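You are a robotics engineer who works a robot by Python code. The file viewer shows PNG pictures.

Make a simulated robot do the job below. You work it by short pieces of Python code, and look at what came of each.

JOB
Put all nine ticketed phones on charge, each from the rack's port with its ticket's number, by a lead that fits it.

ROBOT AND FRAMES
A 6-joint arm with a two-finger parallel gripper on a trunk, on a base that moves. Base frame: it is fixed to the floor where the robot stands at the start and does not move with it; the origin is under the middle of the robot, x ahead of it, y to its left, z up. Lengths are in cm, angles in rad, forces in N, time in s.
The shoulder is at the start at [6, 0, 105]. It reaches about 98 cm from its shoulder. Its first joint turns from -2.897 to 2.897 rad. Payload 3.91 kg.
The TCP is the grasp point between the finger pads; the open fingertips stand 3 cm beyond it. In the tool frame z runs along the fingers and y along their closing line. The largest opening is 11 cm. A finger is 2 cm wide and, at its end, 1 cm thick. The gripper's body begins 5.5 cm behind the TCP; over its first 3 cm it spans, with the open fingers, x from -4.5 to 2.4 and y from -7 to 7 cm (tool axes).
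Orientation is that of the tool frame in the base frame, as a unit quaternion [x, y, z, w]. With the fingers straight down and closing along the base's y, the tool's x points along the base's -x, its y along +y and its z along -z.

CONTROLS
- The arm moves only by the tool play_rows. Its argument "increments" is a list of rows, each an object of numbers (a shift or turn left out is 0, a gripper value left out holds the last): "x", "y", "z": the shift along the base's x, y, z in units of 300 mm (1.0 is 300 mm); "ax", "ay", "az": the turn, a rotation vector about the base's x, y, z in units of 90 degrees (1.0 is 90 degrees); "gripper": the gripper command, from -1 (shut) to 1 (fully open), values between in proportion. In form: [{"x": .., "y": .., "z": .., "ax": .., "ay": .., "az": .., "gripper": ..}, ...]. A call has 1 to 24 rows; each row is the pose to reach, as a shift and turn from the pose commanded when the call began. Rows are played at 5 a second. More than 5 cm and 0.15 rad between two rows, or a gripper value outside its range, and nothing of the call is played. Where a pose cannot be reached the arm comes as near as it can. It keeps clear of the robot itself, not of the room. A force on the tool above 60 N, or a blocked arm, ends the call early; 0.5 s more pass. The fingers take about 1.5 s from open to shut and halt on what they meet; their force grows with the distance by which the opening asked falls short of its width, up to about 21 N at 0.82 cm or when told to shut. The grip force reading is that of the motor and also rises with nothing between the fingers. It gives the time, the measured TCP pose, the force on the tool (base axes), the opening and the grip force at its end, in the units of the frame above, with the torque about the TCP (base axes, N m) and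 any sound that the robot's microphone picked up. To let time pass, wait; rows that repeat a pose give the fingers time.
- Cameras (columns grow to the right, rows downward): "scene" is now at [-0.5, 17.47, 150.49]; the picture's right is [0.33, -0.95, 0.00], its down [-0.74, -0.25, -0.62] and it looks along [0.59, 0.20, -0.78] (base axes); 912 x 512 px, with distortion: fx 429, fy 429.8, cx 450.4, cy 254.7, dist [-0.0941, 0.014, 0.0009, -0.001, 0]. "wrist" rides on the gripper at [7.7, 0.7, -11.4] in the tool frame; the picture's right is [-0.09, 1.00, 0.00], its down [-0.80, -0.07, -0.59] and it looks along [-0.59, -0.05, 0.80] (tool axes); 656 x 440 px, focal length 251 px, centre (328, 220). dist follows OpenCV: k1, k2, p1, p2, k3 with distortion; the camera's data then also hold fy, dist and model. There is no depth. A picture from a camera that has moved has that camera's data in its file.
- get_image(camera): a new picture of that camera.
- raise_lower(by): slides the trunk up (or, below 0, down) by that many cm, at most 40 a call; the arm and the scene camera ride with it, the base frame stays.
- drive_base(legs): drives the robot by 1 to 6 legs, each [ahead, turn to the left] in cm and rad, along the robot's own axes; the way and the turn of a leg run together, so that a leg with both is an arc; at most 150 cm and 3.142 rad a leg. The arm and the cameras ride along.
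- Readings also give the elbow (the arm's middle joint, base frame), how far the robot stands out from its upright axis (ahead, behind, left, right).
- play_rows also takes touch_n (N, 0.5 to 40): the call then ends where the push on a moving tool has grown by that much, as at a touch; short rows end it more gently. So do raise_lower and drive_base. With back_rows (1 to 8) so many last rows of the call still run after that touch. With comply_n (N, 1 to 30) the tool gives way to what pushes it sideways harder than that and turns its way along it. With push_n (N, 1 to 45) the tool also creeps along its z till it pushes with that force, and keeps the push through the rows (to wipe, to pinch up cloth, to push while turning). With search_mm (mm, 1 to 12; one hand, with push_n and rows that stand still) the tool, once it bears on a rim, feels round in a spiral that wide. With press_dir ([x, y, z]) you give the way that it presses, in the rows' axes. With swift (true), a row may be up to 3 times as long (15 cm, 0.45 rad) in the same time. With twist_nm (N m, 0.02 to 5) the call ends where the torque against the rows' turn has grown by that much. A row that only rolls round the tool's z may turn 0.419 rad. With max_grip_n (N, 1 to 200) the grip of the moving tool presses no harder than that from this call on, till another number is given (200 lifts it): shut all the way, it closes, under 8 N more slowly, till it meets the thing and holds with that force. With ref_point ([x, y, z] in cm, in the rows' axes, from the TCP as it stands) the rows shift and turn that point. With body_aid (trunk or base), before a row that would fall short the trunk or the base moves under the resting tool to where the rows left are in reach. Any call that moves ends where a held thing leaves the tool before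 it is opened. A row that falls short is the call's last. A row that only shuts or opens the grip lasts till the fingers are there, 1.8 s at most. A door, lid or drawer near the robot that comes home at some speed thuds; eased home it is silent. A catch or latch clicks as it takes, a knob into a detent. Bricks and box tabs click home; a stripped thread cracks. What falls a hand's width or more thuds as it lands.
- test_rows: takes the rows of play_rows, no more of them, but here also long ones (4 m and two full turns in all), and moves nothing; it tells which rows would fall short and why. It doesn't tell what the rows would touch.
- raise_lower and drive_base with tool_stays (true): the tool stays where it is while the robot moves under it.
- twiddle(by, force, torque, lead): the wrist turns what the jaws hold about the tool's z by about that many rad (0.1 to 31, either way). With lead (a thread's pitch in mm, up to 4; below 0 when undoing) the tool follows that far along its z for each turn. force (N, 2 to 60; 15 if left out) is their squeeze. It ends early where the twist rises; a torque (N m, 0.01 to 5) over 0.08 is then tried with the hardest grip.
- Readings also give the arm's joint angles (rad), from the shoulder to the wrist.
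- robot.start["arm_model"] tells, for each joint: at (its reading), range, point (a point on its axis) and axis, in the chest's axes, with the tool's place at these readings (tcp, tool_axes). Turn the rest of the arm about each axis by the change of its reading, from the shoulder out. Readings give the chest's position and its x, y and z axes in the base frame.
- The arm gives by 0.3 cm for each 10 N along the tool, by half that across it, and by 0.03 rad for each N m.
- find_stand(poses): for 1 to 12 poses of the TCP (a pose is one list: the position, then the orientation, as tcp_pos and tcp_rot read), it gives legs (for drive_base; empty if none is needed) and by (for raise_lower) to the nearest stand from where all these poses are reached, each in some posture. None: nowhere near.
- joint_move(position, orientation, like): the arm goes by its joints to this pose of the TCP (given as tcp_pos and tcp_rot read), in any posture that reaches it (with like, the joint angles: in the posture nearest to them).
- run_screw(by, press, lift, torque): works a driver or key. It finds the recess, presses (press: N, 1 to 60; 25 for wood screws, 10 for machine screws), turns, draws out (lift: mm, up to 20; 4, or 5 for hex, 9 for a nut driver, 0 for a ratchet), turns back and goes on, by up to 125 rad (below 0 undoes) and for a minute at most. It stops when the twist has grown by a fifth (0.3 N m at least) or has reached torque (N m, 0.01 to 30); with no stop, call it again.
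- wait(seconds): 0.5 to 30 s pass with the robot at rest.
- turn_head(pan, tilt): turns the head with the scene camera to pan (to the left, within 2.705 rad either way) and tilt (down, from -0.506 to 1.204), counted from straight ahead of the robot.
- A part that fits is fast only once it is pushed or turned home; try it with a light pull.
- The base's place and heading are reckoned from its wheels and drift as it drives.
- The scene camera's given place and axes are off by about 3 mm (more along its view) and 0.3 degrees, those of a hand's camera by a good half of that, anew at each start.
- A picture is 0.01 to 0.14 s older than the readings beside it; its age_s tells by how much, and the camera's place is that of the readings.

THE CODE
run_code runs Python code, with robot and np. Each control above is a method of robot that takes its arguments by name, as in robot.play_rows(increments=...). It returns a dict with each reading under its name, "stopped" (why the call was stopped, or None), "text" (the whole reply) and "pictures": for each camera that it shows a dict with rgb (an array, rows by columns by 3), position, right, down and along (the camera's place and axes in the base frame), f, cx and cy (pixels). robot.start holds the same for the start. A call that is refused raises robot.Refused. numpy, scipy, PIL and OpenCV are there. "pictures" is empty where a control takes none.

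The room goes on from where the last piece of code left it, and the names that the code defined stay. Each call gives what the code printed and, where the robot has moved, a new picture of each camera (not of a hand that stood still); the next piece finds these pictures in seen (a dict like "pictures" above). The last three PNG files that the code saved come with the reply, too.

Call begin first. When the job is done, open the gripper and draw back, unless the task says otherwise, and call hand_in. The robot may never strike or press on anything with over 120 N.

Request:
begin()

```text
The code runs in /workdir/runs/start0.
time: 0.0
tcp_pos: [42.69, 5.0, 120.25]
tcp_rot: [0.0, 1.0, 0.0, -0.001]
force: [-0.4, -0.7, -0.1]
torque: [-0.02, -0.01, 0.0]
grip_width: 11.01
gripper_force: 0.1
joint angles: [-0.134, -0.093, 0.0, 1.883, 0.0, 1.351, 0.134]
elbow: [5.96, 0.06, 145.14]
trunk travel left (down, up): [-47.5, 13.5]
robot x, y, heading: [-0.26, -0.08, 0.0]
stands out: [47.2, 26.0, 26.7, 26.3]
chest position: [-0.08, -0.03, 104.87]
chest axes: [[1.0, 0.0, 0.0], [0.0, 1.0, 0.0], [0.0, 0.0, 1.0]]
head pan, tilt: [0.332, 0.899]
at 0 s; pictures: scene, wrist
```

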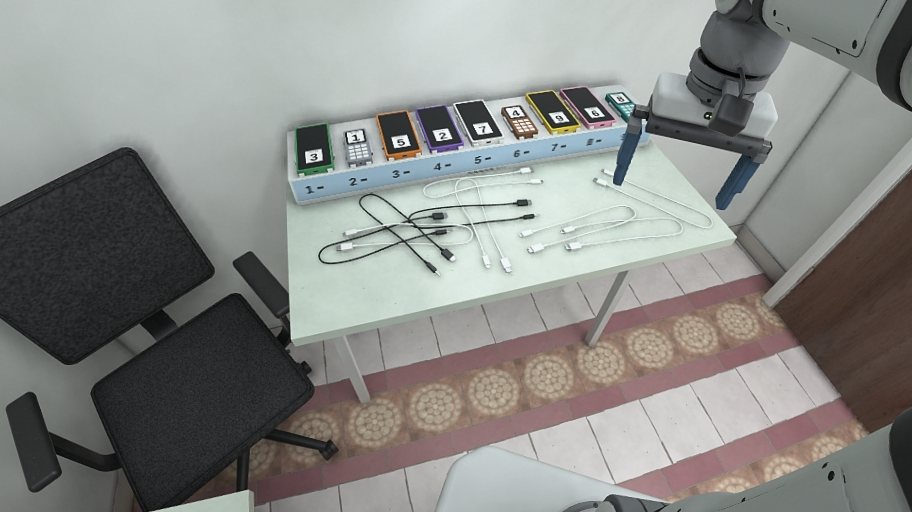

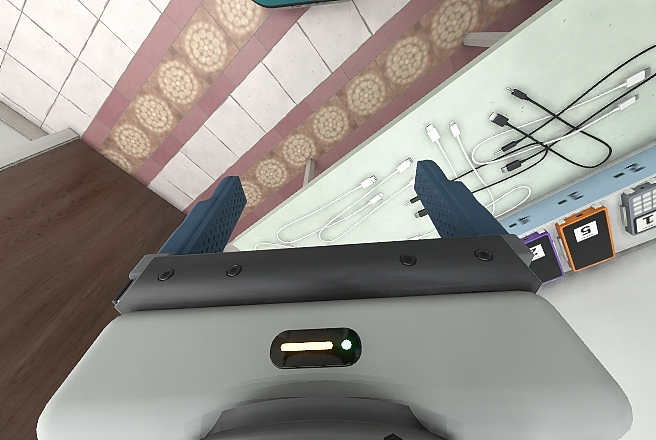

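```python
import numpy as np, cv2, json, time
from PIL import Image
s=robot.start
for k,v in s.items():
    if k!='pictures': print(k, v)
for c,p in s['pictures'].items():
    print(c,{k:(v if k!='rgb' else v.shape) for k,v in p.items()})
im=s['pictures']['scene']['rgb']
Image.fromarray(im[70:300,270:750]).resize((1920,920),Image.LANCZOS).save('a.png')
print([m for m in dir(robot) if not m.startswith('_')])
```

```text
stopped None
text time: 0.0
tcp_pos: [42.69, 5.0, 120.25]
tcp_rot: [0.0, 1.0, 0.0, -0.001]
force: [-0.4, -0.7, -0.1]
torque: [-0.02, -0.01, 0.0]
grip_width: 11.01
gripper_force: 0.1
joint angles: [-0.134, -0.093, 0.0, 1.883, 0.0, 1.351, 0.134]
elbow: [5.96, 0.06, 145.14]
trunk travel left (down, up): [-47.5, 13.5]
robot x, y, heading: [-0.26, -0.08, 0.0]
stands out: [47.2, 26.0, 26.7, 26.3]
chest position: [-0.08, -0.03, 104.87]
chest axes: [[1.0, 0.0, 0.0], [0.0, 1.0, 0.0], [0.0, 0.0, 1.0]]
head pan, tilt: [0.332, 0.899]
time 0.0
tcp_pos [42.69, 5.0, 120.25]
tcp_rot [0.0, 1.0, 0.0, -0.001]
force [-0.4, -0.7, -0.1]
torque [-0.02, -0.01, 0.0]
grip_width 11.01
gripper_force 0.1
joint angles [-0.134, -0.093, 0.0, 1.883, 0.0, 1.351, 0.134]
elbow [5.96, 0.06, 145.14]
trunk travel left (down, up) [-47.5, 13.5]
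robot x, y, heading [-0.26, -0.08, 0.0]
stands out [47.2, 26.0, 26.7, 26.3]
chest position [-0.08, -0.03, 104.87]
chest axes [[1.0, 0.0, 0.0], [0.0, 1.0, 0.0], [0.0, 0.0, 1.0]]
head pan, tilt [0.332, 0.899]
arm_model {'at': [-0.13491, -0.09303, 0.0, 1.88304, 0.0, 1.35158, 0.13491], 'range': [[-2.86234, 2.86234], [-1.46608, 2.05949], [0.0, 0.0], [0.03491, 2.56563], [-2.86234, 2.86234], [-2.00713, 2.00713], [-3.00197, 3.00197]], 'point': [[6.0, 0.0, -15.98], [6.0, 0.0, 0.02], [4.89, -0.15, 11.96], [6.04, 0.0, 40.19], [18.31, 1.67, 41.31], [42.64, 4.97, 35.84], [42.64, 4.97, 28.84]], 'axis': [[0.0, 0.0, -1.0], [-0.1345, 0.9909, 0.0], [0.0, 0.0, 0.0], [-0.1345, 0.9909, 0.0], [0.9672, 0.1312, -0.2174], [-0.1345, 0.9909, 0.0], [0.0, 0.0, -1.0]], 'slides': [False, False, False, False, False, False, False], 'tcp': [42.64, 4.97, 15.34], 'tool_axes': [[-1.0, 0.0001, 0.0], [0.0001, 1.0, 0.0], [0.0, 0.0, -1.0]]}
scene {'position': array([ -0.5 ,  17.47, 150.49]), 'right': array([ 0.3253, -0.9456,  0.    ]), 'down': array([-0.7404, -0.2547, -0.622 ]), 'along': array([ 0.5882,  0.2023, -0.783 ]), 'f': 429.0, 'cx': 450.4, 'cy': 254.7, 'fy': 429.8, 'dist': array([-0.0941,  0.014 ,  0.0009, -0.001 ,  0.    ]), 'model': 'radial', 'age_s': 0.087, 'rgb': (512, 912, 3)}
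wrist {'position': array([ 34.96,   5.61, 131.67]), 'right': array([ 8.800e-02,  9.961e-01, -8.000e-04]), 'down': array([ 0.8001, -0.0702,  0.5958]), 'along': array([ 0.5933, -0.053 , -0.8032]), 'f': 250.9, 'cx': 328.0, 'cy': 220.0, 'age_s': 0.094, 'rgb': (440, 656, 3)}
['Refused', 'start']
at 0 s; pictures: a.png
```

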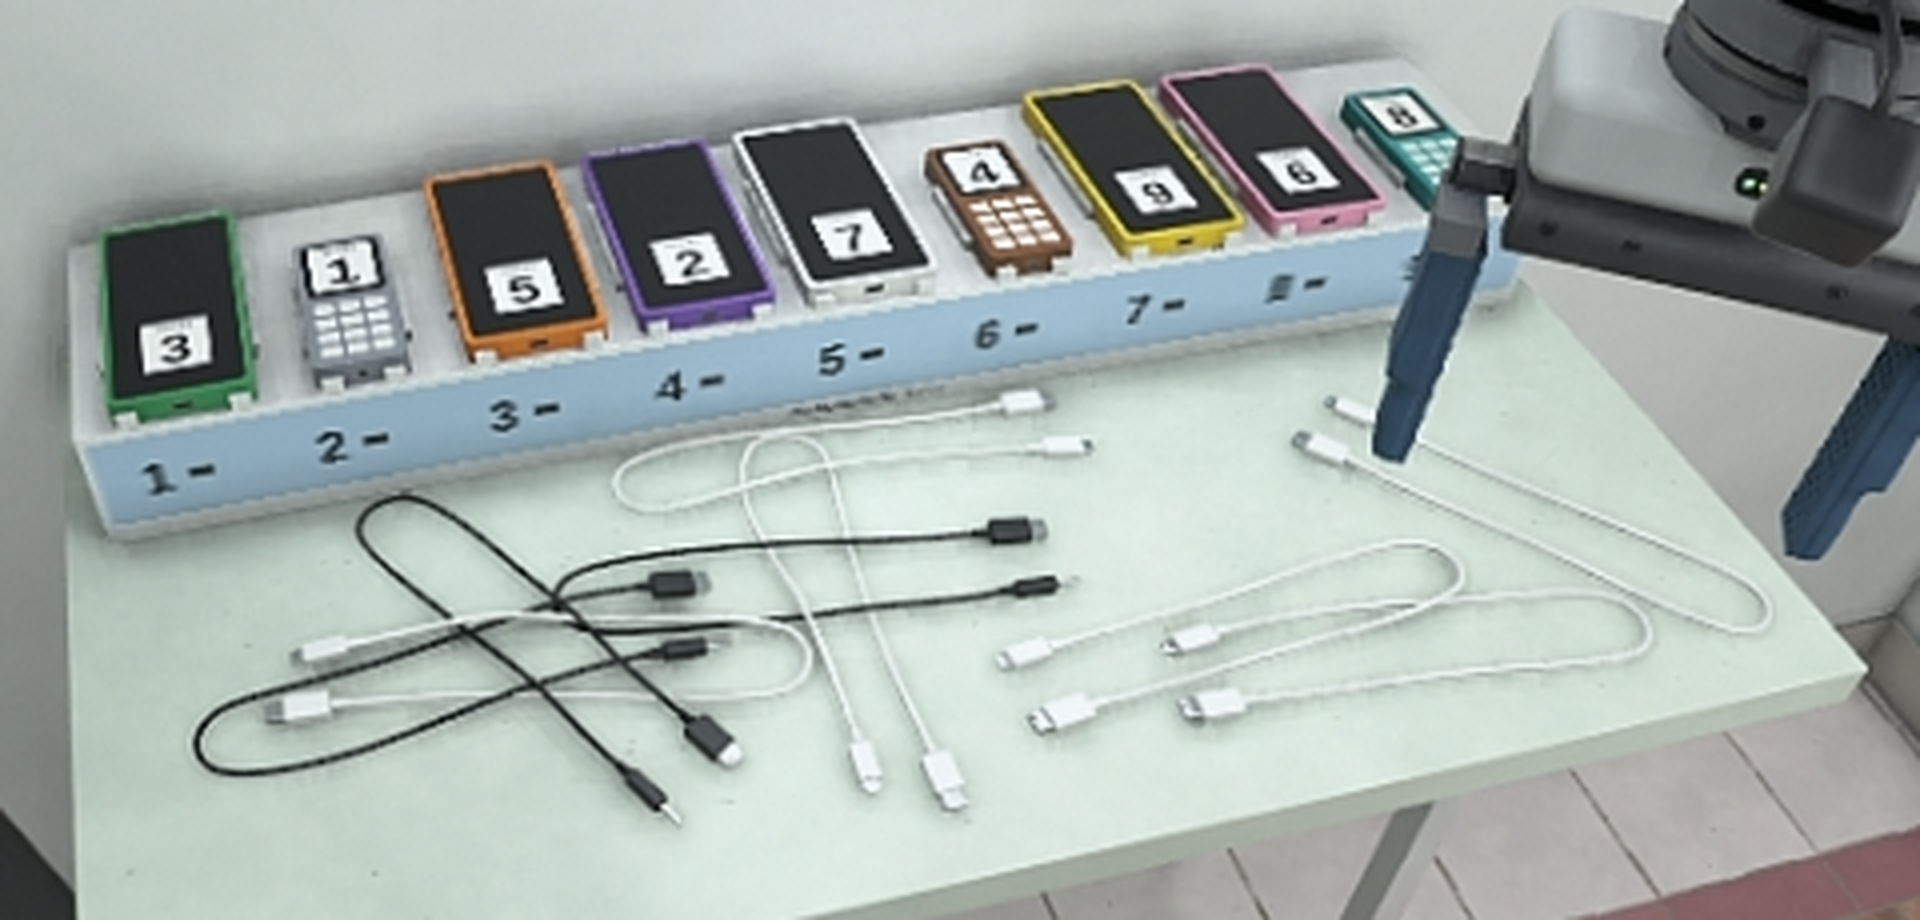

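```python
lib = r'''
import numpy as np, cv2, pickle
from PIL import Image, ImageDraw
from scipy.spatial.transform import Rotation as Rot
from scipy.optimize import least_squares
np.set_printoptions(precision=3,suppress=True,linewidth=160)
def camR(p):
    M=np.stack([p['right'],p['down'],p['along']],1).astype(float)
    u,_,vt=np.linalg.svd(M); return u@vt
def camK(p):
    return np.array([[p['f'],0,p['cx']],[0,p.get('fy',p['f']),p['cy']],[0,0,1.]])
def ray(p,uv):
    d=p.get('dist',np.zeros(5))
    x=cv2.undistortPointsIter(np.array(uv,float).reshape(-1,1,2),camK(p),np.array(d,float),None,None,(3,50,1e-9)).reshape(-1,2)
    r=np.c_[x,np.ones(len(x))]@camR(p).T
    r/=np.linalg.norm(r,axis=1)[:,None]
    return r[0] if np.ndim(uv)==1 else r
def proj(p,X):
    X=np.array(X,float); Y=(X.reshape(-1,3)-p['position'])@camR(p)
    uv,_=cv2.projectPoints(Y.reshape(-1,1,3),np.zeros(3),np.zeros(3),camK(p),np.array(p.get('dist',np.zeros(5)),float))
    uv=uv.reshape(-1,2)
    return uv[0] if X.ndim==1 else uv
def onz(p,uv,z):
    r=ray(p,uv); o=np.array(p['position'])
    t=(z-o[2])/r[...,2]
    return o+r*np.asarray(t)[...,None]
def onplane(p,uv,P0,n):
    r=ray(p,uv); o=np.array(p['position'])
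    t=((np.array(P0)-o)@n)/(r@n)
    return o+r*np.asarray(t)[...,None]
def tri(obs):
    A=np.zeros((3,3));b=np.zeros(3)
    for p,uv in obs:
        r=ray(p,uv); M=np.eye(3)-np.outer(r,r); A+=M; b+=M@p['position']
    X=np.linalg.solve(A,b)
    return X,[np.round(proj(p,X)-np.array(uv),1) for p,uv in obs]
def zoom(p,box,s=4,name='a.png',grid=20,marks=None,gain=None):
    im=p['rgb'] if isinstance(p,dict) else p
    x0,y0,x1,y1=[int(v) for v in box]
    x0=max(x0,0);y0=max(y0,0);x1=min(x1,im.shape[1]);y1=min(y1,im.shape[0])
    c=im[y0:y1,x0:x1]
    if gain is not None:
        c=np.clip((c.astype(float)-gain[0])*255/(gain[1]-gain[0]),0,255).astype(np.uint8)
    c=cv2.resize(c,None,fx=s,fy=s,interpolation=cv2.INTER_CUBIC)
    I=Image.fromarray(c); d=ImageDraw.Draw(I)
    if grid:
        for x in range((x0//grid+1)*grid,x1,grid):
            X=(x-x0+.5)*s; d.line([X,0,X,8],fill=(255,0,0)); d.text((X+2,8),str(x),fill=(255,0,0))
        for y in range((y0//grid+1)*grid,y1,grid):
            Y=(y-y0+.5)*s; d.line([0,Y,8,Y],fill=(255,0,0)); d.text((10,Y-5),str(y),fill=(255,0,0))
    if marks is not None:
        for m in marks:
            X=(m[0]-x0+.5)*s;Y=(m[1]-y0+.5)*s
            d.ellipse([X-2,Y-2,X+2,Y+2],fill=(255,0,255))
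    if name: I.save(name)
    return I
'''
open('lib.py','w').write(lib); exec(lib)
S0=robot.start['pictures']
sc,wr=S0['scene'],S0['wrist']
zoom(wr,(230,30,656,290),4,'a.png')
zoom(sc,(270,140,530,300),6,'b.png')
```

```text
at 0 s; pictures: a.png, b.png
```

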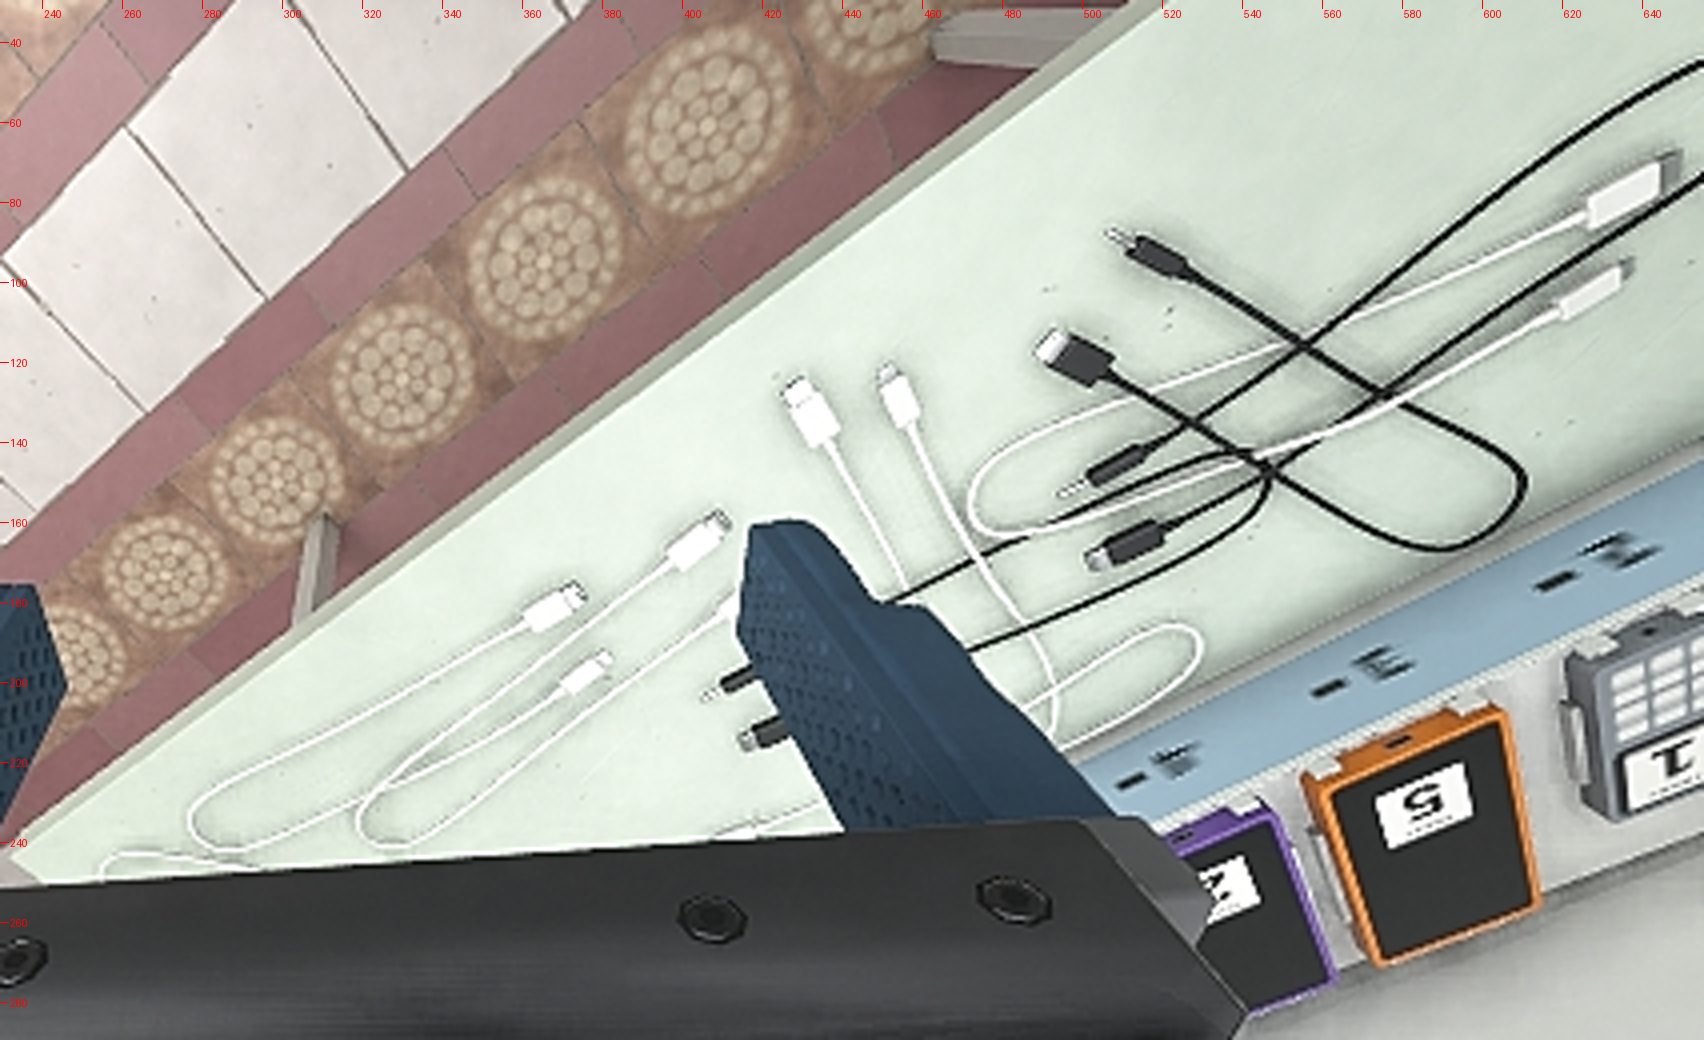

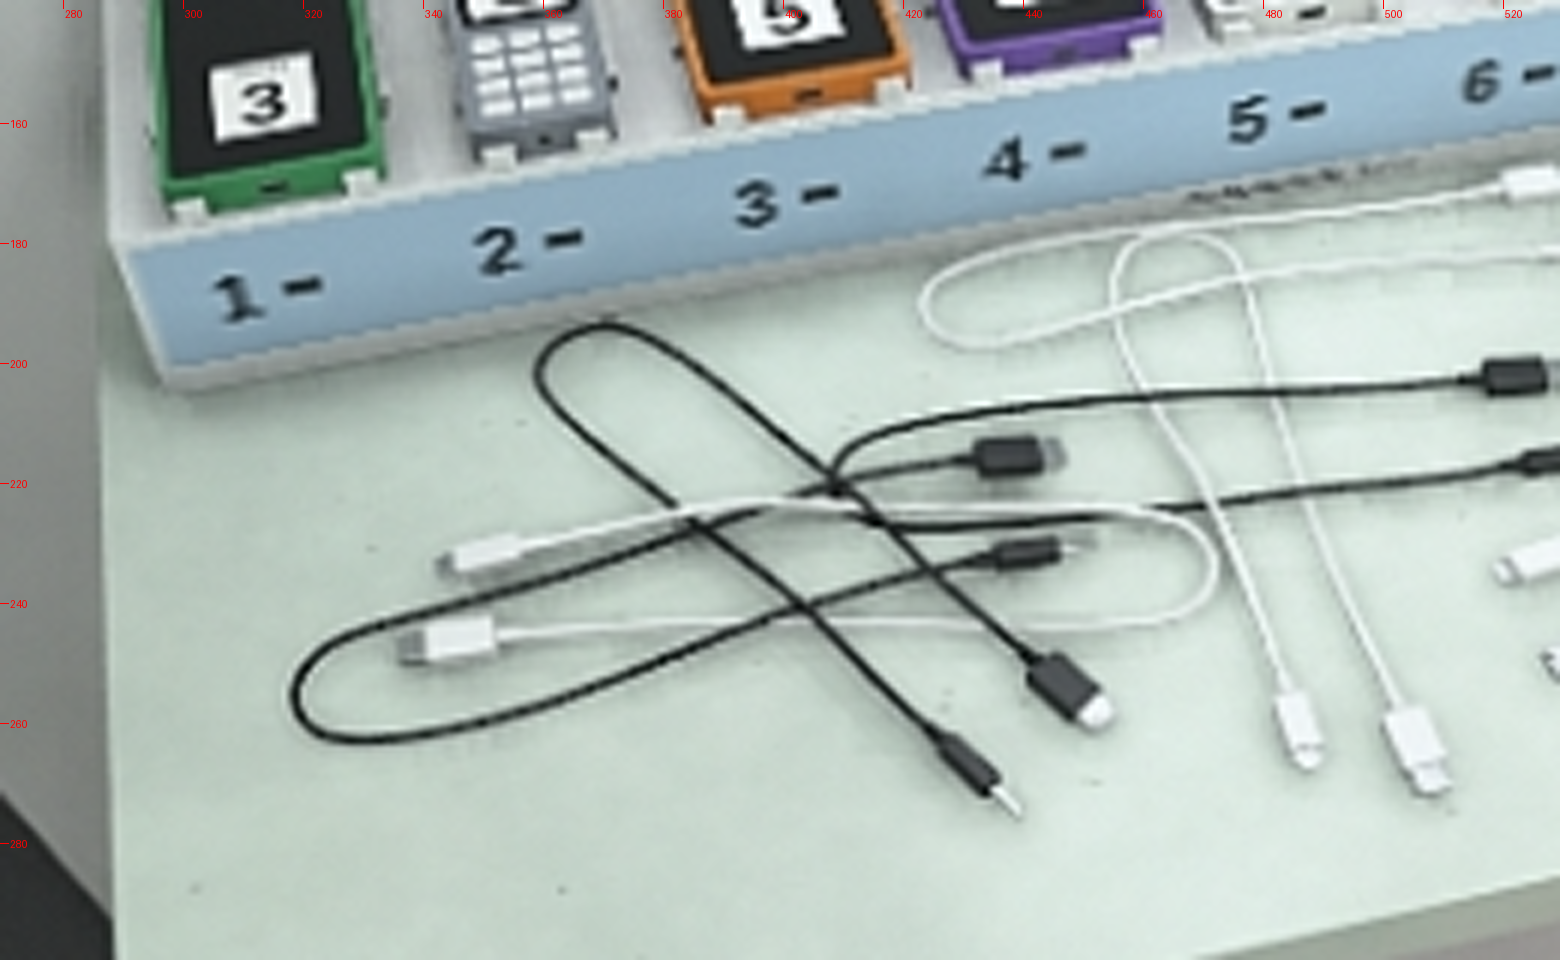

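```python
def W(x,y): return (230+x/4-.5,30+y/4-.5)
def S(x,y): return (270+x/6-.5,140+y/6-.5)
prs={'blackA':(S(1062,685),W(1080,358)),'blackpin':(S(968,765),W(1157,257)),'whiteA':(S(1415,738),W(812,418)),'wC':(S(1298,720),W(898,400)),
'bA2':(S(1008,456),W(1133,543)),'port2':(S(563,238),W(1556,582)),'port3':(S(820,193),W(1330,687)),'port4':(S(1067,152),W(1131,781)),'ph5':(S(809,94),W(1398,741)),'ph1':(S(545,140),W(1650,632))}
for k,(a,b) in prs.items():
    print(k,*tri([(sc,a),(wr,b)]))
for uv in [(291,340),(736,238),(287,205),(640,135)]:
    print(onz(sc,uv,75))
```

```text
blackA [50.18  35.826 83.283] [array([-0.4, -0.9]), array([-0.9, -0.7])]
blackpin [46.037 37.667 83.389] [array([-0.7, -1.4]), array([-1.4, -1.1])]
whiteA [52.03  24.094 82.996] [array([-0.5, -0.7]), array([-0.7, -0.5])]
wC [51.481 27.981 83.053] [array([-0.5, -0.9]), array([-0.9, -0.6])]
bA2 [59.647 41.234 83.355] [array([-0.5, -1.7]), array([-1.3, -1.4])]
port2 [61.364 59.211 87.32 ] [array([-0.4, -2. ]), array([-1.8, -1.9])]
port3 [66.622 51.118 87.382] [array([-0.3, -1.9]), array([-1.4, -1.8])]
port4 [72.387 43.356 86.945] [array([-0.3, -2.1]), array([-1.3, -1.8])]
ph5 [66.951 51.3   91.739] [array([-0.3, -2. ]), array([-1.5, -2. ])]
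ph1 [61.486 59.191 91.905] [array([-0.3, -2.4]), array([-2.1, -2.3])]
[25.789 59.671 75.   ]
[ 83.749 -27.001  75.   ]
[57.932 81.007 75.   ]
[117.887  -1.838  75.   ]
at 0 s; pictures: none, as the robot has not moved
```

```python
th=0.608
U=np.array([np.cos(th),np.sin(th),0]);V=np.array([-np.sin(th),np.cos(th),0])
for n,uv,z in [('FL',(291,340),82.5),('FR',(736,238),82.5),('rackL',(297,204),82.5),('legL',(365,403),0),('legR',(591,345),0),('chair',(315,392),48),('chairwheel',(330,452),3),('arm',(287,310),68),('p1',(319.5,186.5),87.2),('p5',(487,157.5),87.2),('p8',(598.5,141),87.2),('door',(765,302),0),('other',(253,492),75)]:
    X=onz(sc,uv,z); print(n,X,round(X@U,1),round(X@V,1))
r=robot.turn_head(pan=0.3,tilt=1.2)
print(r['text'])
```

```text
FL [23.177 55.478 82.5  ] 50.7 32.3
FR [ 75.379 -22.582  82.5  ] 49.0 -61.6
rackL [53.135 72.66  82.5  ] 85.1 29.3
legL [39.147 63.189  0.   ] 68.2 29.5
legR [88.044 -9.918  0.   ] 66.6 -58.4
chair [24.786 61.495 48.   ] 55.5 36.3
chairwheel [19.491 66.066  3.   ] 53.7 43.1
arm [34.443 68.479 68.   ] 67.4 36.5
p1 [55.711 67.015 87.2  ] 84.0 23.2
p5 [76.921 35.138 87.2  ] 83.2 -15.1
p8 [92.367 11.096 87.2  ] 82.2 -43.7
door [132.365 -81.232   0.   ] 62.2 -142.3
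other [-0.312 51.211 75.   ] 29.0 42.2
time: 1.2
tcp_pos: [42.69, 5.01, 120.25]
tcp_rot: [0.0, 1.0, 0.0, -0.001]
force: [-0.6, 0.0, 0.9]
torque: [0.02, 0.0, 0.01]
grip_width: 11.01
gripper_force: 0.0
joint angles: [-0.134, -0.093, 0.0, 1.883, 0.0, 1.351, 0.134]
elbow: [5.96, 0.06, 145.14]
trunk travel left (down, up): [-47.5, 13.5]
robot x, y, heading: [-0.26, -0.08, 0.0]
stands out: [47.2, 26.0, 26.3, 26.3]
chest position: [-0.08, -0.03, 104.87]
chest axes: [[1.0, 0.0, 0.0], [0.0, 1.0, 0.0], [0.0, 0.0, 1.0]]
head pan, tilt: [0.3, 1.201]
at 1 s; pictures: scene, wrist
```

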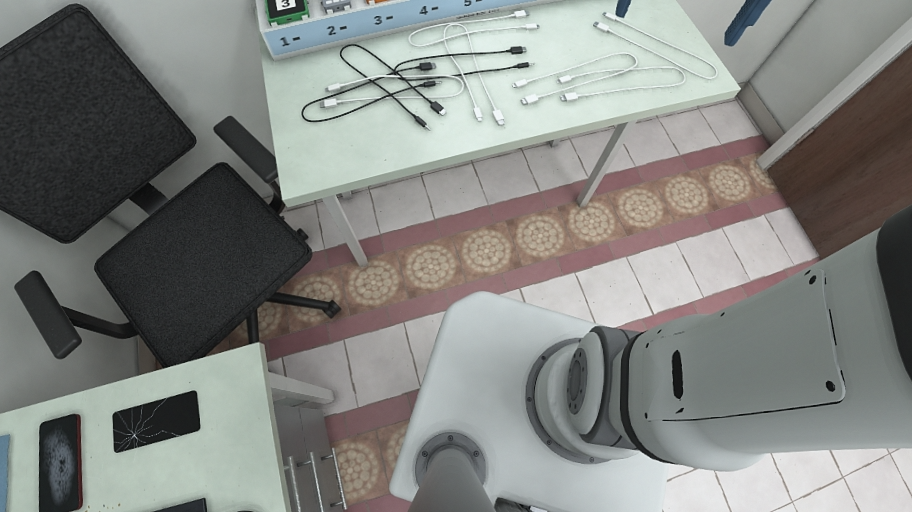

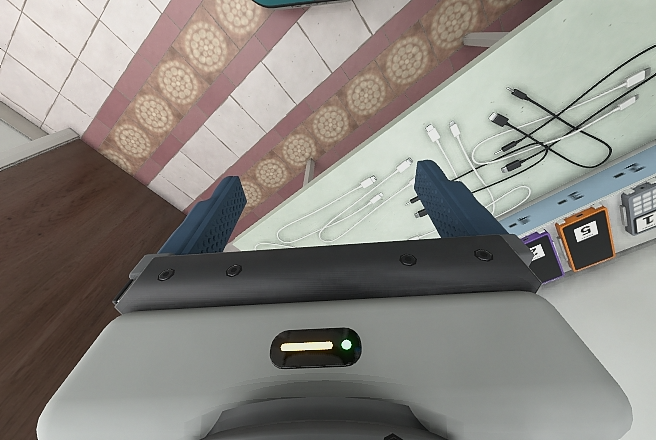

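```python
ims=[]
for pan,tilt in [(1.6,0.8),(2.7,0.8),(-0.9,0.8),(-2.3,0.8)]:
    robot.turn_head(pan=pan,tilt=tilt)
    p=robot.get_image(camera='scene')['pictures']['scene']; ims.append(p['rgb'])
Image.fromarray(np.vstack([np.hstack(ims[:2]),np.hstack(ims[2:])])).save('a.png')
r=robot.turn_head(pan=0.0,tilt=1.1)
```

```text
at 13 s; pictures: scene, wrist, a.png
```

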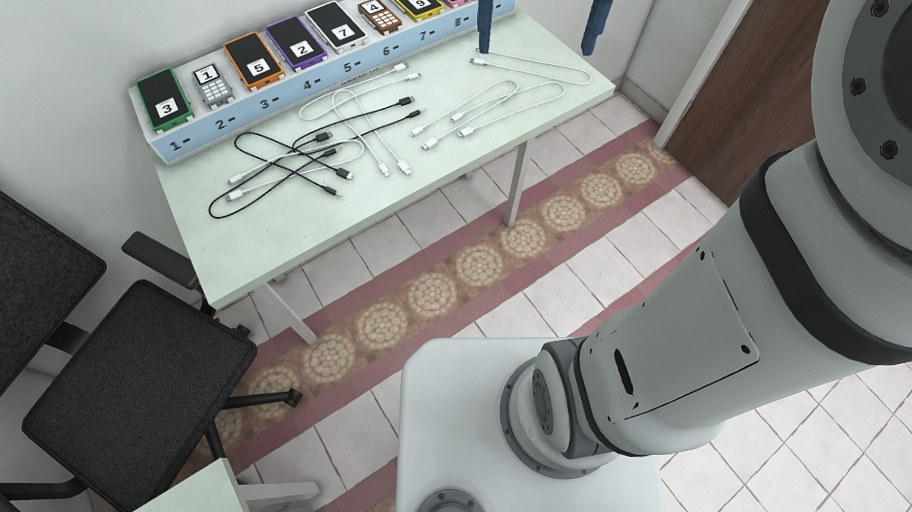

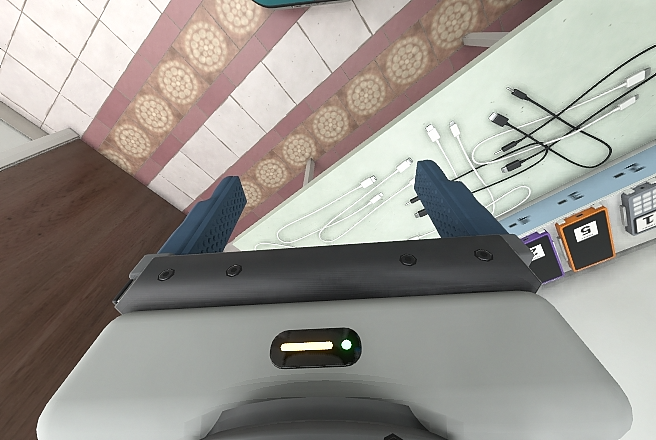

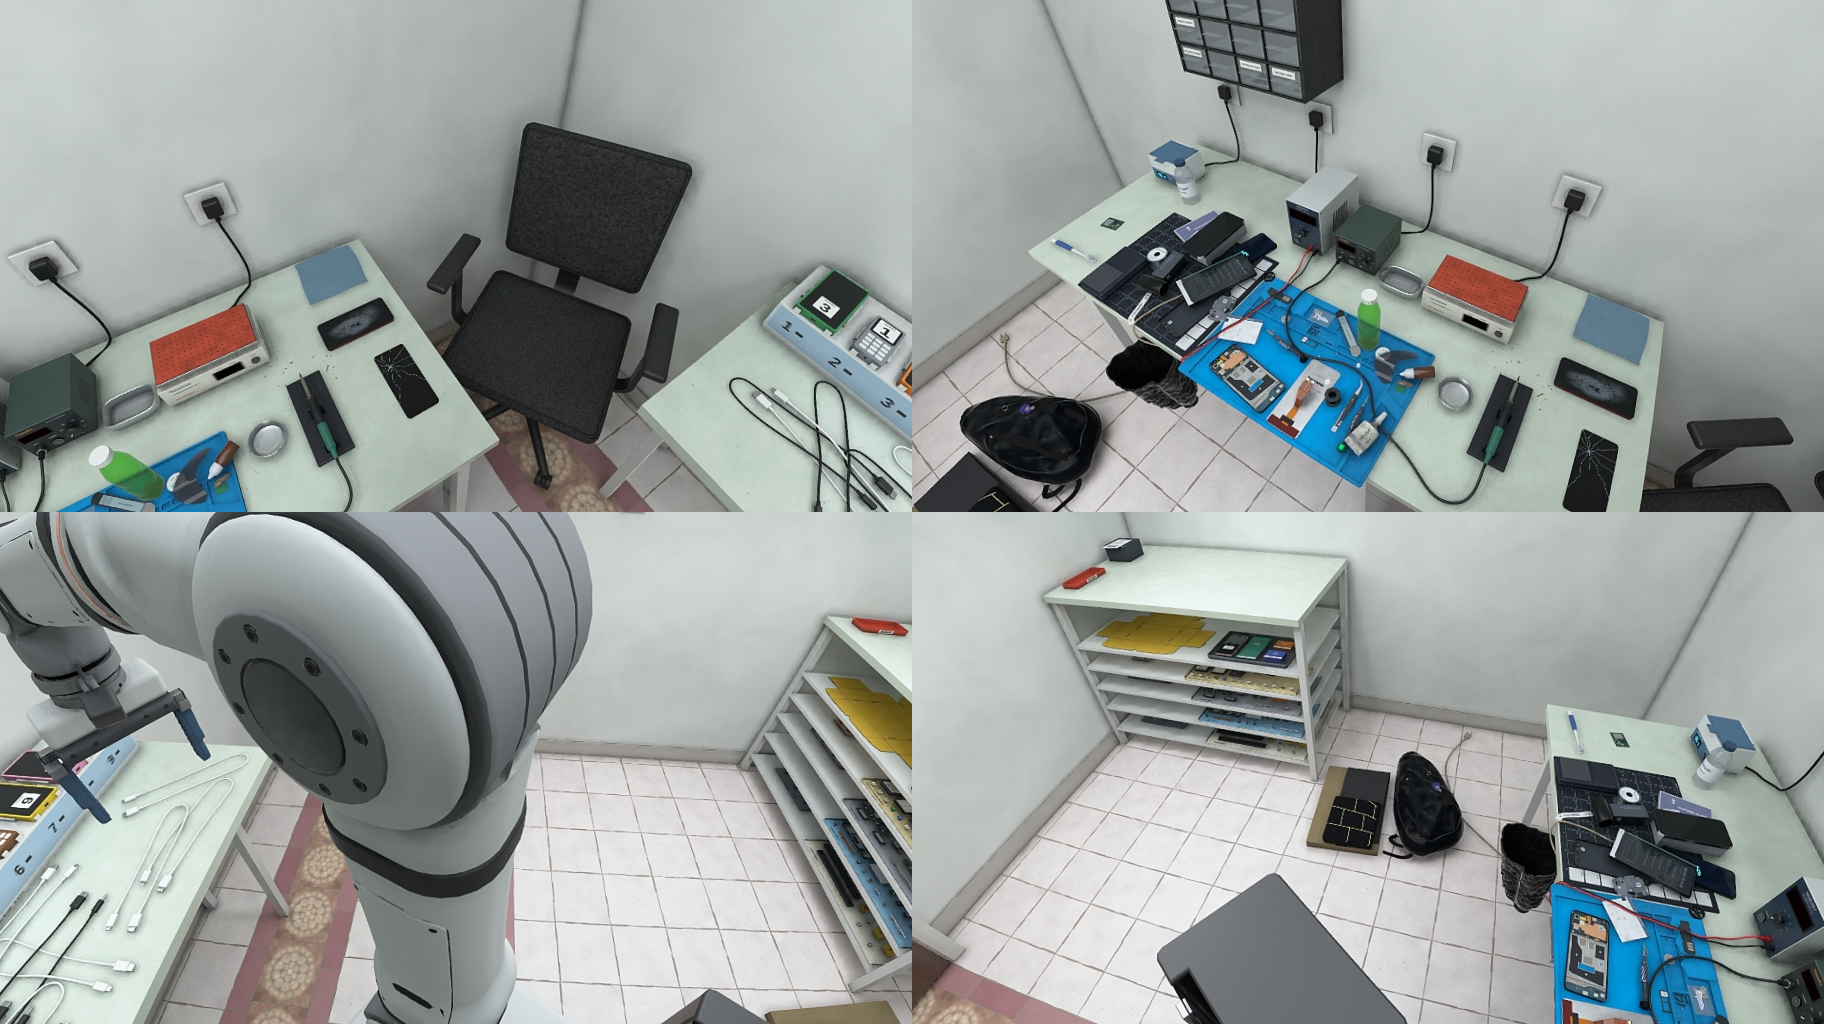

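```python
r=robot.drive_base(legs=[[0,-0.47],[16,0],[0,0.47+0.585]])
print(r['text'])
r=robot.turn_head(pan=-0.15,tilt=1.05)
```

```text
time: 18.9
tcp_pos: [47.08, 20.2, 120.38]
tcp_rot: [-0.299, 0.954, 0.0, 0.001]
force: [0.6, 0.4, 0.5]
torque: [0.01, 0.01, 0.0]
grip_width: 11.01
gripper_force: 0.2
joint angles: [-0.136, -0.094, 0.0, 1.883, 0.0, 1.351, 0.134]
elbow: [20.12, -4.87, 145.32]
trunk travel left (down, up): [-47.5, 13.5]
robot x, y, heading: [14.97, -8.12, 0.605]
stands out: [47.1, 26.0, 26.3, 26.3]
chest position: [15.01, -8.33, 105.08]
chest axes: [[0.8198, 0.5726, 0.0002], [-0.5726, 0.8198, -0.0002], [-0.0003, 0.0001, 1.0]]
head pan, tilt: [0.0, 1.1]
at 20 s; pictures: scene, wrist
```

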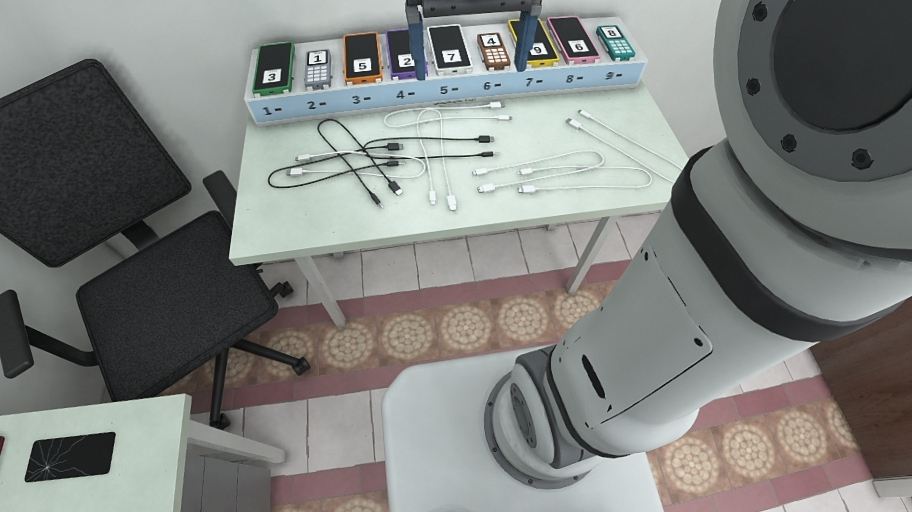

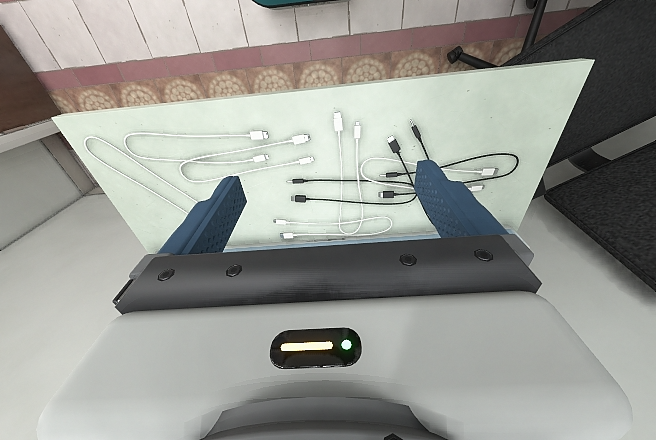

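```python
sc=seen['scene'];wr=seen['wrist']
A=onz(sc,(229,259),82.5);B=onz(sc,(668,203),82.5)
print(A,B,np.arctan2(B[0]-A[0],A[1]-B[1]))
A=onz(wr,(594,59),82.5);B=onz(wr,(50,117),82.5)
print(A,B,np.arctan2(B[0]-A[0],A[1]-B[1]))
A=onz(sc,(277,109),87.2);B=onz(sc,(617,73),87.2)
print(A,B,np.arctan2(B[0]-A[0],A[1]-B[1]))
th=0.605
U=np.array([np.cos(th),np.sin(th),0]);V=np.array([-np.sin(th),np.cos(th),0]);O=np.array([14.97,-8.12,0])
for n,X in [('p1',A),('p9',B),('FL',onz(sc,(229,259),82.5))]: print(n,(X-O)@U,(X-O)@V)
for z in (70,75,80,85):
  for uv in [(470,357),(386,440),(530,440)]:
    X=onz(sc,uv,z); print(z,uv,round((X-O)@U,1),round((X-O)@V,1))
```

```text
[21.458 55.391 82.5  ] [ 70.086 -13.928  82.5  ] 0.611744412284184
[21.29  56.257 82.5  ] [ 77.195 -22.434  82.5  ] 0.6176983615642122
[53.466 67.487 87.2  ] [97.978  5.374 87.2  ] 0.6218019303896088
p1 74.66501612435029 40.291689775876996
p9 75.94887960384999 -36.11278481856986
FL 41.45912941589015 48.54788168327576
70 (470, 357) 21.1 6.9
70 (386, 440) 8.6 23.7
70 (530, 440) 5.0 -1.1
75 (470, 357) 19.7 7.3
75 (386, 440) 8.0 23.1
75 (530, 440) 4.6 -0.1
80 (470, 357) 18.3 7.7
80 (386, 440) 7.4 22.4
80 (530, 440) 4.2 0.8
85 (470, 357) 16.9 8.2
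85 (386, 440) 6.8 21.8
85 (530, 440) 3.8 1.7
at 20 s; pictures: none, as the robot has not moved
```

```python
r=robot.drive_base(legs=[[13,0.012]])
print(r['text'])
r=robot.turn_head(pan=-0.15,tilt=0.95)
print(r.keys())
```

```text
time: 21.7
tcp_pos: [57.52, 28.32, 120.26]
tcp_rot: [-0.305, 0.952, -0.001, -0.001]
force: [0.5, 0.2, 0.9]
torque: [-0.02, 0.03, 0.0]
grip_width: 11.01
gripper_force: 0.0
joint angles: [-0.136, -0.094, 0.0, 1.883, 0.0, 1.351, 0.134]
elbow: [30.59, 2.77, 145.26]
trunk travel left (down, up): [-47.5, 13.5]
robot x, y, heading: [25.82, -0.75, 0.618]
stands out: [47.2, 26.0, 26.3, 26.3]
chest position: [25.68, -0.58, 104.9]
chest axes: [[0.814, 0.5808, -0.0006], [-0.5808, 0.814, 0.0], [0.0004, 0.0004, 1.0]]
head pan, tilt: [-0.148, 1.052]
dict_keys(['stopped', 'text', 'time', 'tcp_pos', 'tcp_rot', 'force', 'torque', 'grip_width', 'gripper_force', 'joint angles', 'elbow', 'trunk travel left (down, up)', 'robot x, y, heading', 'stands out', 'chest position', 'chest axes', 'head pan, tilt', 'pictures'])
at 23 s; pictures: scene, wrist
```

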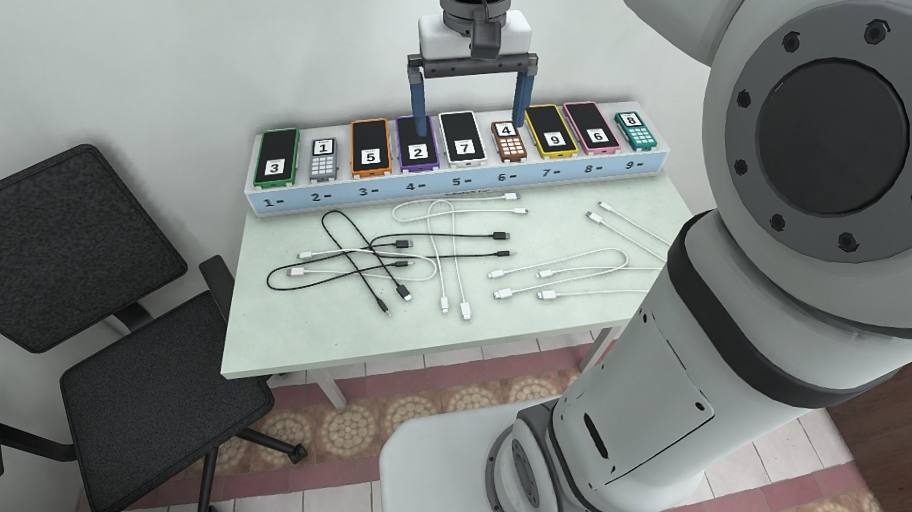

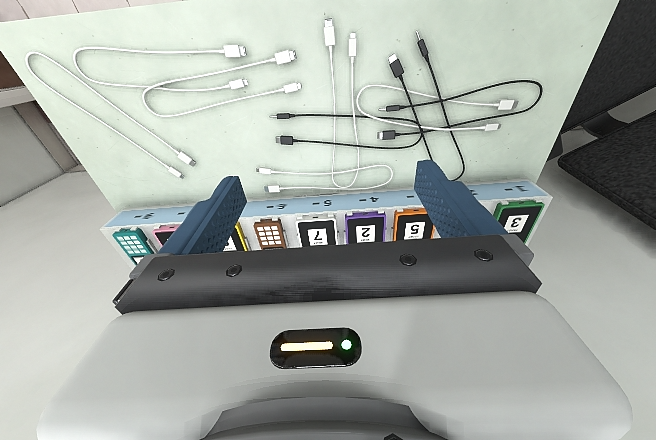

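```python
lib2 = r'''
TH=0.620
RW=Rot.from_euler('z',TH).as_matrix()
OW=np.array([75.8,36.4,0.])
R0=np.array([[-1,0,0],[0,1,0],[0,0,-1.]])
def toW(X): return (np.array(X,float)-OW)@RW
def toB(X): return np.array(X,float)@RW.T+OW
def ori(yaw=0,tilt=0,roll=0):
    return Rot.from_euler('ZYX',[yaw,-tilt,roll]).as_matrix()@R0
def yprof(R):
    a=Rot.from_matrix(R@R0.T).as_euler('ZYX'); return np.array([a[0],-a[1],a[2]])
def picW(p):
    q=dict(p); q['position']=toW(p['position'])
    for k in('right','down','along'): q[k]=np.array(p[k])@RW
    return q
class St: pass
def meas(r):
    return toW(r['tcp_pos']), RW.T@Rot.from_quat(r['tcp_rot']).as_matrix()
def upd(r):
    st.r=r; st.mp,st.mR=meas(r)
    for c,p in r.get('pictures',{}).items():
        st.pic[c]=picW(p)
    return r
def show(r=None):
    r=r or st.r
    p,R=meas(r)
    print('t',r['time'],'pos',p.round(2),'ypr',yprof(R).round(3),'cmd',st.p.round(2),'F',(np.array(r['force'])@RW).round(1),'T',(np.array(r['torque'])@RW).round(2),'w',r['grip_width'],'gf',r['gripper_force'],'stop',r['stopped'])
    ex=[l for l in r['text'].split('\n') if not any(l.startswith(k) for k in('time','tcp_','force:','torque','grip_w','gripper_f','joint a','elbow','trunk t','robot x','stands out','chest','head pan'))]
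    if ex: print('   ',' | '.join(ex))
def gcmd(w): return float(np.clip(w/5.5-1,-1,1))
def mkrow(p,R,g=None):
    d=RW@(np.array(p)-st.p)/30; a=RW@Rot.from_matrix(R@st.R.T).as_rotvec()/(np.pi/2)
    row=dict(x=float(d[0]),y=float(d[1]),z=float(d[2]),ax=float(a[0]),ay=float(a[1]),az=float(a[2]))
    if g is not None: row['gripper']=gcmd(g)
    return row
def play(poses,g=None,**kw):
    rows=[mkrow(p,R,g) for p,R in poses]
    r=upd(robot.play_rows(increments=rows,**kw))
    if r['stopped'] or any(k in kw for k in('push_n','comply_n','search_mm')):
        st.p=st.mp.copy(); st.R=st.mR.copy()
    else:
        st.p=np.array(poses[-1][0],float); st.R=poses[-1][1].copy()
    return r
def path(wps,step=3.,astep=0.12):
    # waypoints: (pos,(yaw,tilt,roll)); yaw is unwrapped and interpolated
    p0=st.p.copy(); a0=yprof(st.R); a0[0]+=2*np.pi*np.round((st.yaw-a0[0])/(2*np.pi))
    out=[]
    for p,a in wps:
        p=np.array(p,float); a=a0.copy() if a is None else np.array(list(a)+[0]*(3-len(a)),float)
        n=int(max(1,np.ceil(np.linalg.norm(p-p0)/step),np.ceil(np.abs(a-a0).sum()/astep)))
        for i in range(1,n+1):
            t=i/n; aa=a0+(a-a0)*t
            out.append((p0+(p-p0)*t,ori(*aa),aa[0]))
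        p0,a0=p,a
    return out
def go(wps,g=None,step=3.,astep=0.12,hold=0,quiet=False,**kw):
    P=path(wps,step,astep); P+= [P[-1]]*hold
    i=0
    while i<len(P):
        n=1
        while n<24 and i+n<len(P) and Rot.from_matrix(P[i+n][1]@st.R.T).magnitude()<2.6: n+=1
        r=play([(p,R) for p,R,_ in P[i:i+n]],g,**kw)
        st.yaw=P[i+n-1][2]
        if r['stopped']:
            y=yprof(st.R)[0]; st.yaw=y+2*np.pi*np.round((P[i][2]-y)/(2*np.pi))
            break
        i+=n
    if not quiet or r['stopped']: show(r)
    return r
def mv(p,a=None,**kw): return go([(p,a)],**kw)
def rel(d,**kw): return go([(st.p+np.array(d,float),None)],**kw)
def grip(w,n=1,quiet=False,**kw):
    r=play([(st.p,st.R)]*n,w,**kw)
    if not quiet: show(r)
    return r
def snap(c='wrist'):
    r=robot.get_image(camera=c); p=picW(r['pictures'][c])
    p['cp']=st.p.copy();p['cR']=st.R.copy();p['mp']=st.mp.copy();p['mR']=st.mR.copy()
    st.pic[c]=p; return p
'''
open('lib2.py','w').write(lib2); exec(lib2)
st=St(); st.pic={}
r=upd(robot.wait(seconds=0.5)); st.p=st.mp.copy(); st.R=st.mR.copy(); st.yaw=yprof(st.R)[0]
show()
for i in range(3):
    upd(robot.wait(seconds=0.5)); show()
t=time.time()
r=mv((-14,0,105),(0,0,0)); print(r['text'],time.time()-t, r['pictures'].keys())
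p=snap(); print({k:v for k,v in p.items() if k!='rgb'})
```

```text
t 23.3 pos [-19.64   4.04 120.28] ypr [ 0.    -0.003 -0.001] cmd [-19.64   4.04 120.28] F [ 0.3 -0.3 -0.6] T [0.   0.02 0.  ] w 11.01 gf 0.1 stop None
    mean force: [-0.11, -0.19, -0.08]
t 23.8 pos [-19.64   4.04 120.28] ypr [ 0.    -0.003 -0.001] cmd [-19.64   4.04 120.28] F [-0.7  0.   0.6] T [ 0.03 -0.01 -0.02] w 11.01 gf 0.0 stop None
    mean force: [-0.14, 0.13, 0.09]
t 24.3 pos [-19.64   4.04 120.28] ypr [ 0.    -0.003 -0.001] cmd [-19.64   4.04 120.28] F [-0.2 -0.2  0.5] T [-0.01 -0.01 -0.02] w 11.01 gf 0.0 stop None
    mean force: [0.0, 0.46, 0.01]
t 24.8 pos [-19.64   4.04 120.28] ypr [ 0.    -0.003 -0.001] cmd [-19.64   4.04 120.28] F [ 0.1 -0.1 -0.1] T [ 0.01  0.03 -0.02] w 11.01 gf 0.1 stop None
    mean force: [-0.22, 0.3, -0.04]
t 26.5 pos [-14.03   0.02 104.93] ypr [ 0.    -0.004 -0.001] cmd [-14.   0. 105.] F [-0.2  0.3 -0.3] T [-0.   -0.02  0.  ] w 11.01 gf 0.0 stop None
    joints allow a turn about the tool's z of: [2.967, -2.967]
time: 26.5
tcp_pos: [64.37, 28.26, 104.93]
tcp_rot: [-0.305, 0.952, -0.001, -0.002]
force: [-0.3, 0.1, -0.3]
torque: [0.01, -0.02, 0.0]
grip_width: 11.01
gripper_force: 0.0
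joint angles: [-0.024, 0.159, 0.0, 2.032, 0.002, 0.953, 0.023]
elbow: [38.47, 8.83, 143.96]
joints allow a turn about the tool's z of: [2.967, -2.967]
trunk travel left (down, up): [-47.5, 13.5]
robot x, y, heading: [25.82, -0.75, 0.618]
stands out: [52.9, 26.0, 26.3, 26.3]
chest position: [25.67, -0.67, 105.0]
chest axes: [[0.814, 0.5809, 0.0002], [-0.5809, 0.814, 0.0], [-0.0002, -0.0001, 1.0]]
head pan, tilt: [-0.148, 0.949] 0.5900745391845703 dict_keys([])
{'position': array([-21.585,   0.727, 116.43 ]), 'right': array([0.087, 0.996, 0.001]), 'down': array([ 0.802, -0.071,  0.594]), 'along': array([ 0.591, -0.051, -0.805]), 'f': 250.9, 'cx': 328.0, 'cy': 220.0, 'age_s': 0.08, 'cp': array([-14.,   0., 105.]), 'cR': array([[-1.,  0.,  0.],
       [ 0.,  1.,  0.],
       [ 0.,  0., -1.]]), 'mp': array([-14.032,   0.016, 104.93 ]), 'mR': array([[-1.   , -0.   , -0.004],
       [-0.   ,  1.   , -0.001],
       [ 0.004, -0.001, -1.   ]])}
at 26 s; pictures: scene, wrist
```

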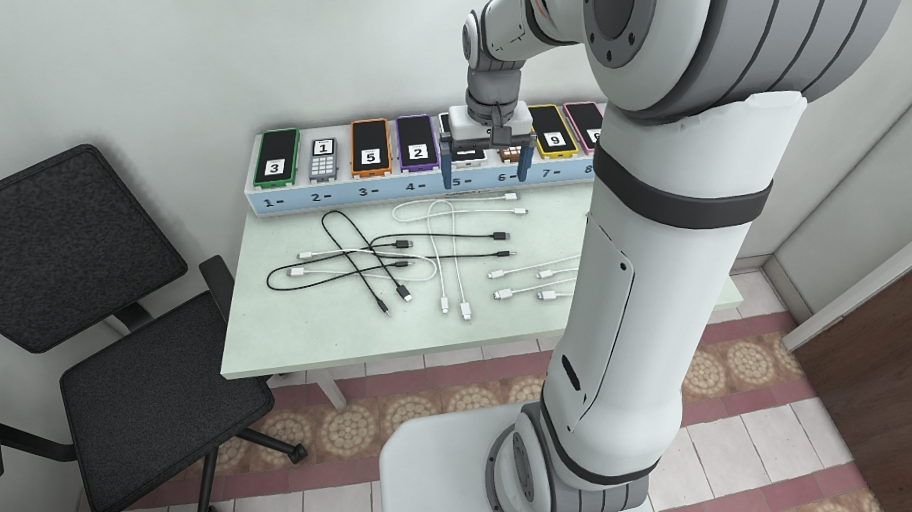

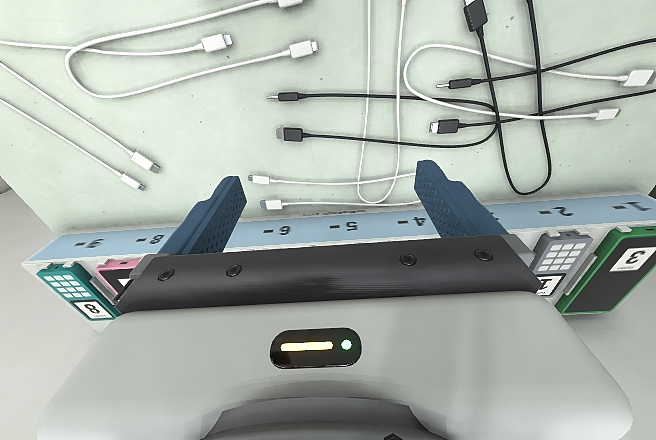

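```python
SV=[]
for k,v in enumerate([-38.4,-28.8,-19.2,-9.6,0,9.6,19.2,28.8,38.4]):
    mv((-8,v,94 ),(0,0.35,0),hold=2,quiet=k%4!=0)
    SV.append(snap())
def mont(ims,nc,name):
    ims=[np.array(i) for i in ims]
    h=max(i.shape[0] for i in ims);w=max(i.shape[1] for i in ims)
    nr=(len(ims)+nc-1)//nc; M=np.zeros((nr*h,nc*w,3),np.uint8)
    for k,i in enumerate(ims): M[k//nc*h:k//nc*h+i.shape[0],k%nc*w:k%nc*w+i.shape[1]]=i
    Image.fromarray(M).save(name)
mont([p['rgb'][:280] for p in SV],3,'a.png')
```

```text
t 29.7 pos [ -8.21 -38.41  94.04] ypr [0.005 0.351 0.001] cmd [ -8.  -38.4  94. ] F [ 1.1  0.7 -0.5] T [-0.01 -0.01  0.  ] w 11.01 gf 0.1 stop None
    mean force: [0.45, -0.14, 0.04] | joints allow a turn about the tool's z of: [4.014, -1.92]
t 35.2 pos [-8.02 -0.06 94.01] ypr [0.003 0.351 0.001] cmd [-8.  0. 94.] F [ 0.2 -1.3  0.1] T [-0.01 -0.    0.04] w 11.01 gf 0.1 stop None
    mean force: [-0.18, 0.49, 0.27] | joints allow a turn about the tool's z of: [2.967, -2.967]
t 40.5 pos [-8.27 38.44 93.97] ypr [ 0.004  0.35  -0.001] cmd [-8.  38.4 94. ] F [ 0.2 -0.3 -0.8] T [-0.01  0.02  0.  ] w 11.01 gf 0.1 stop None
    mean force: [-0.33, 0.0, 0.2] | joints allow a turn about the tool's z of: [1.92, -4.014]
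at 40 s; pictures: scene, wrist, a.png
```

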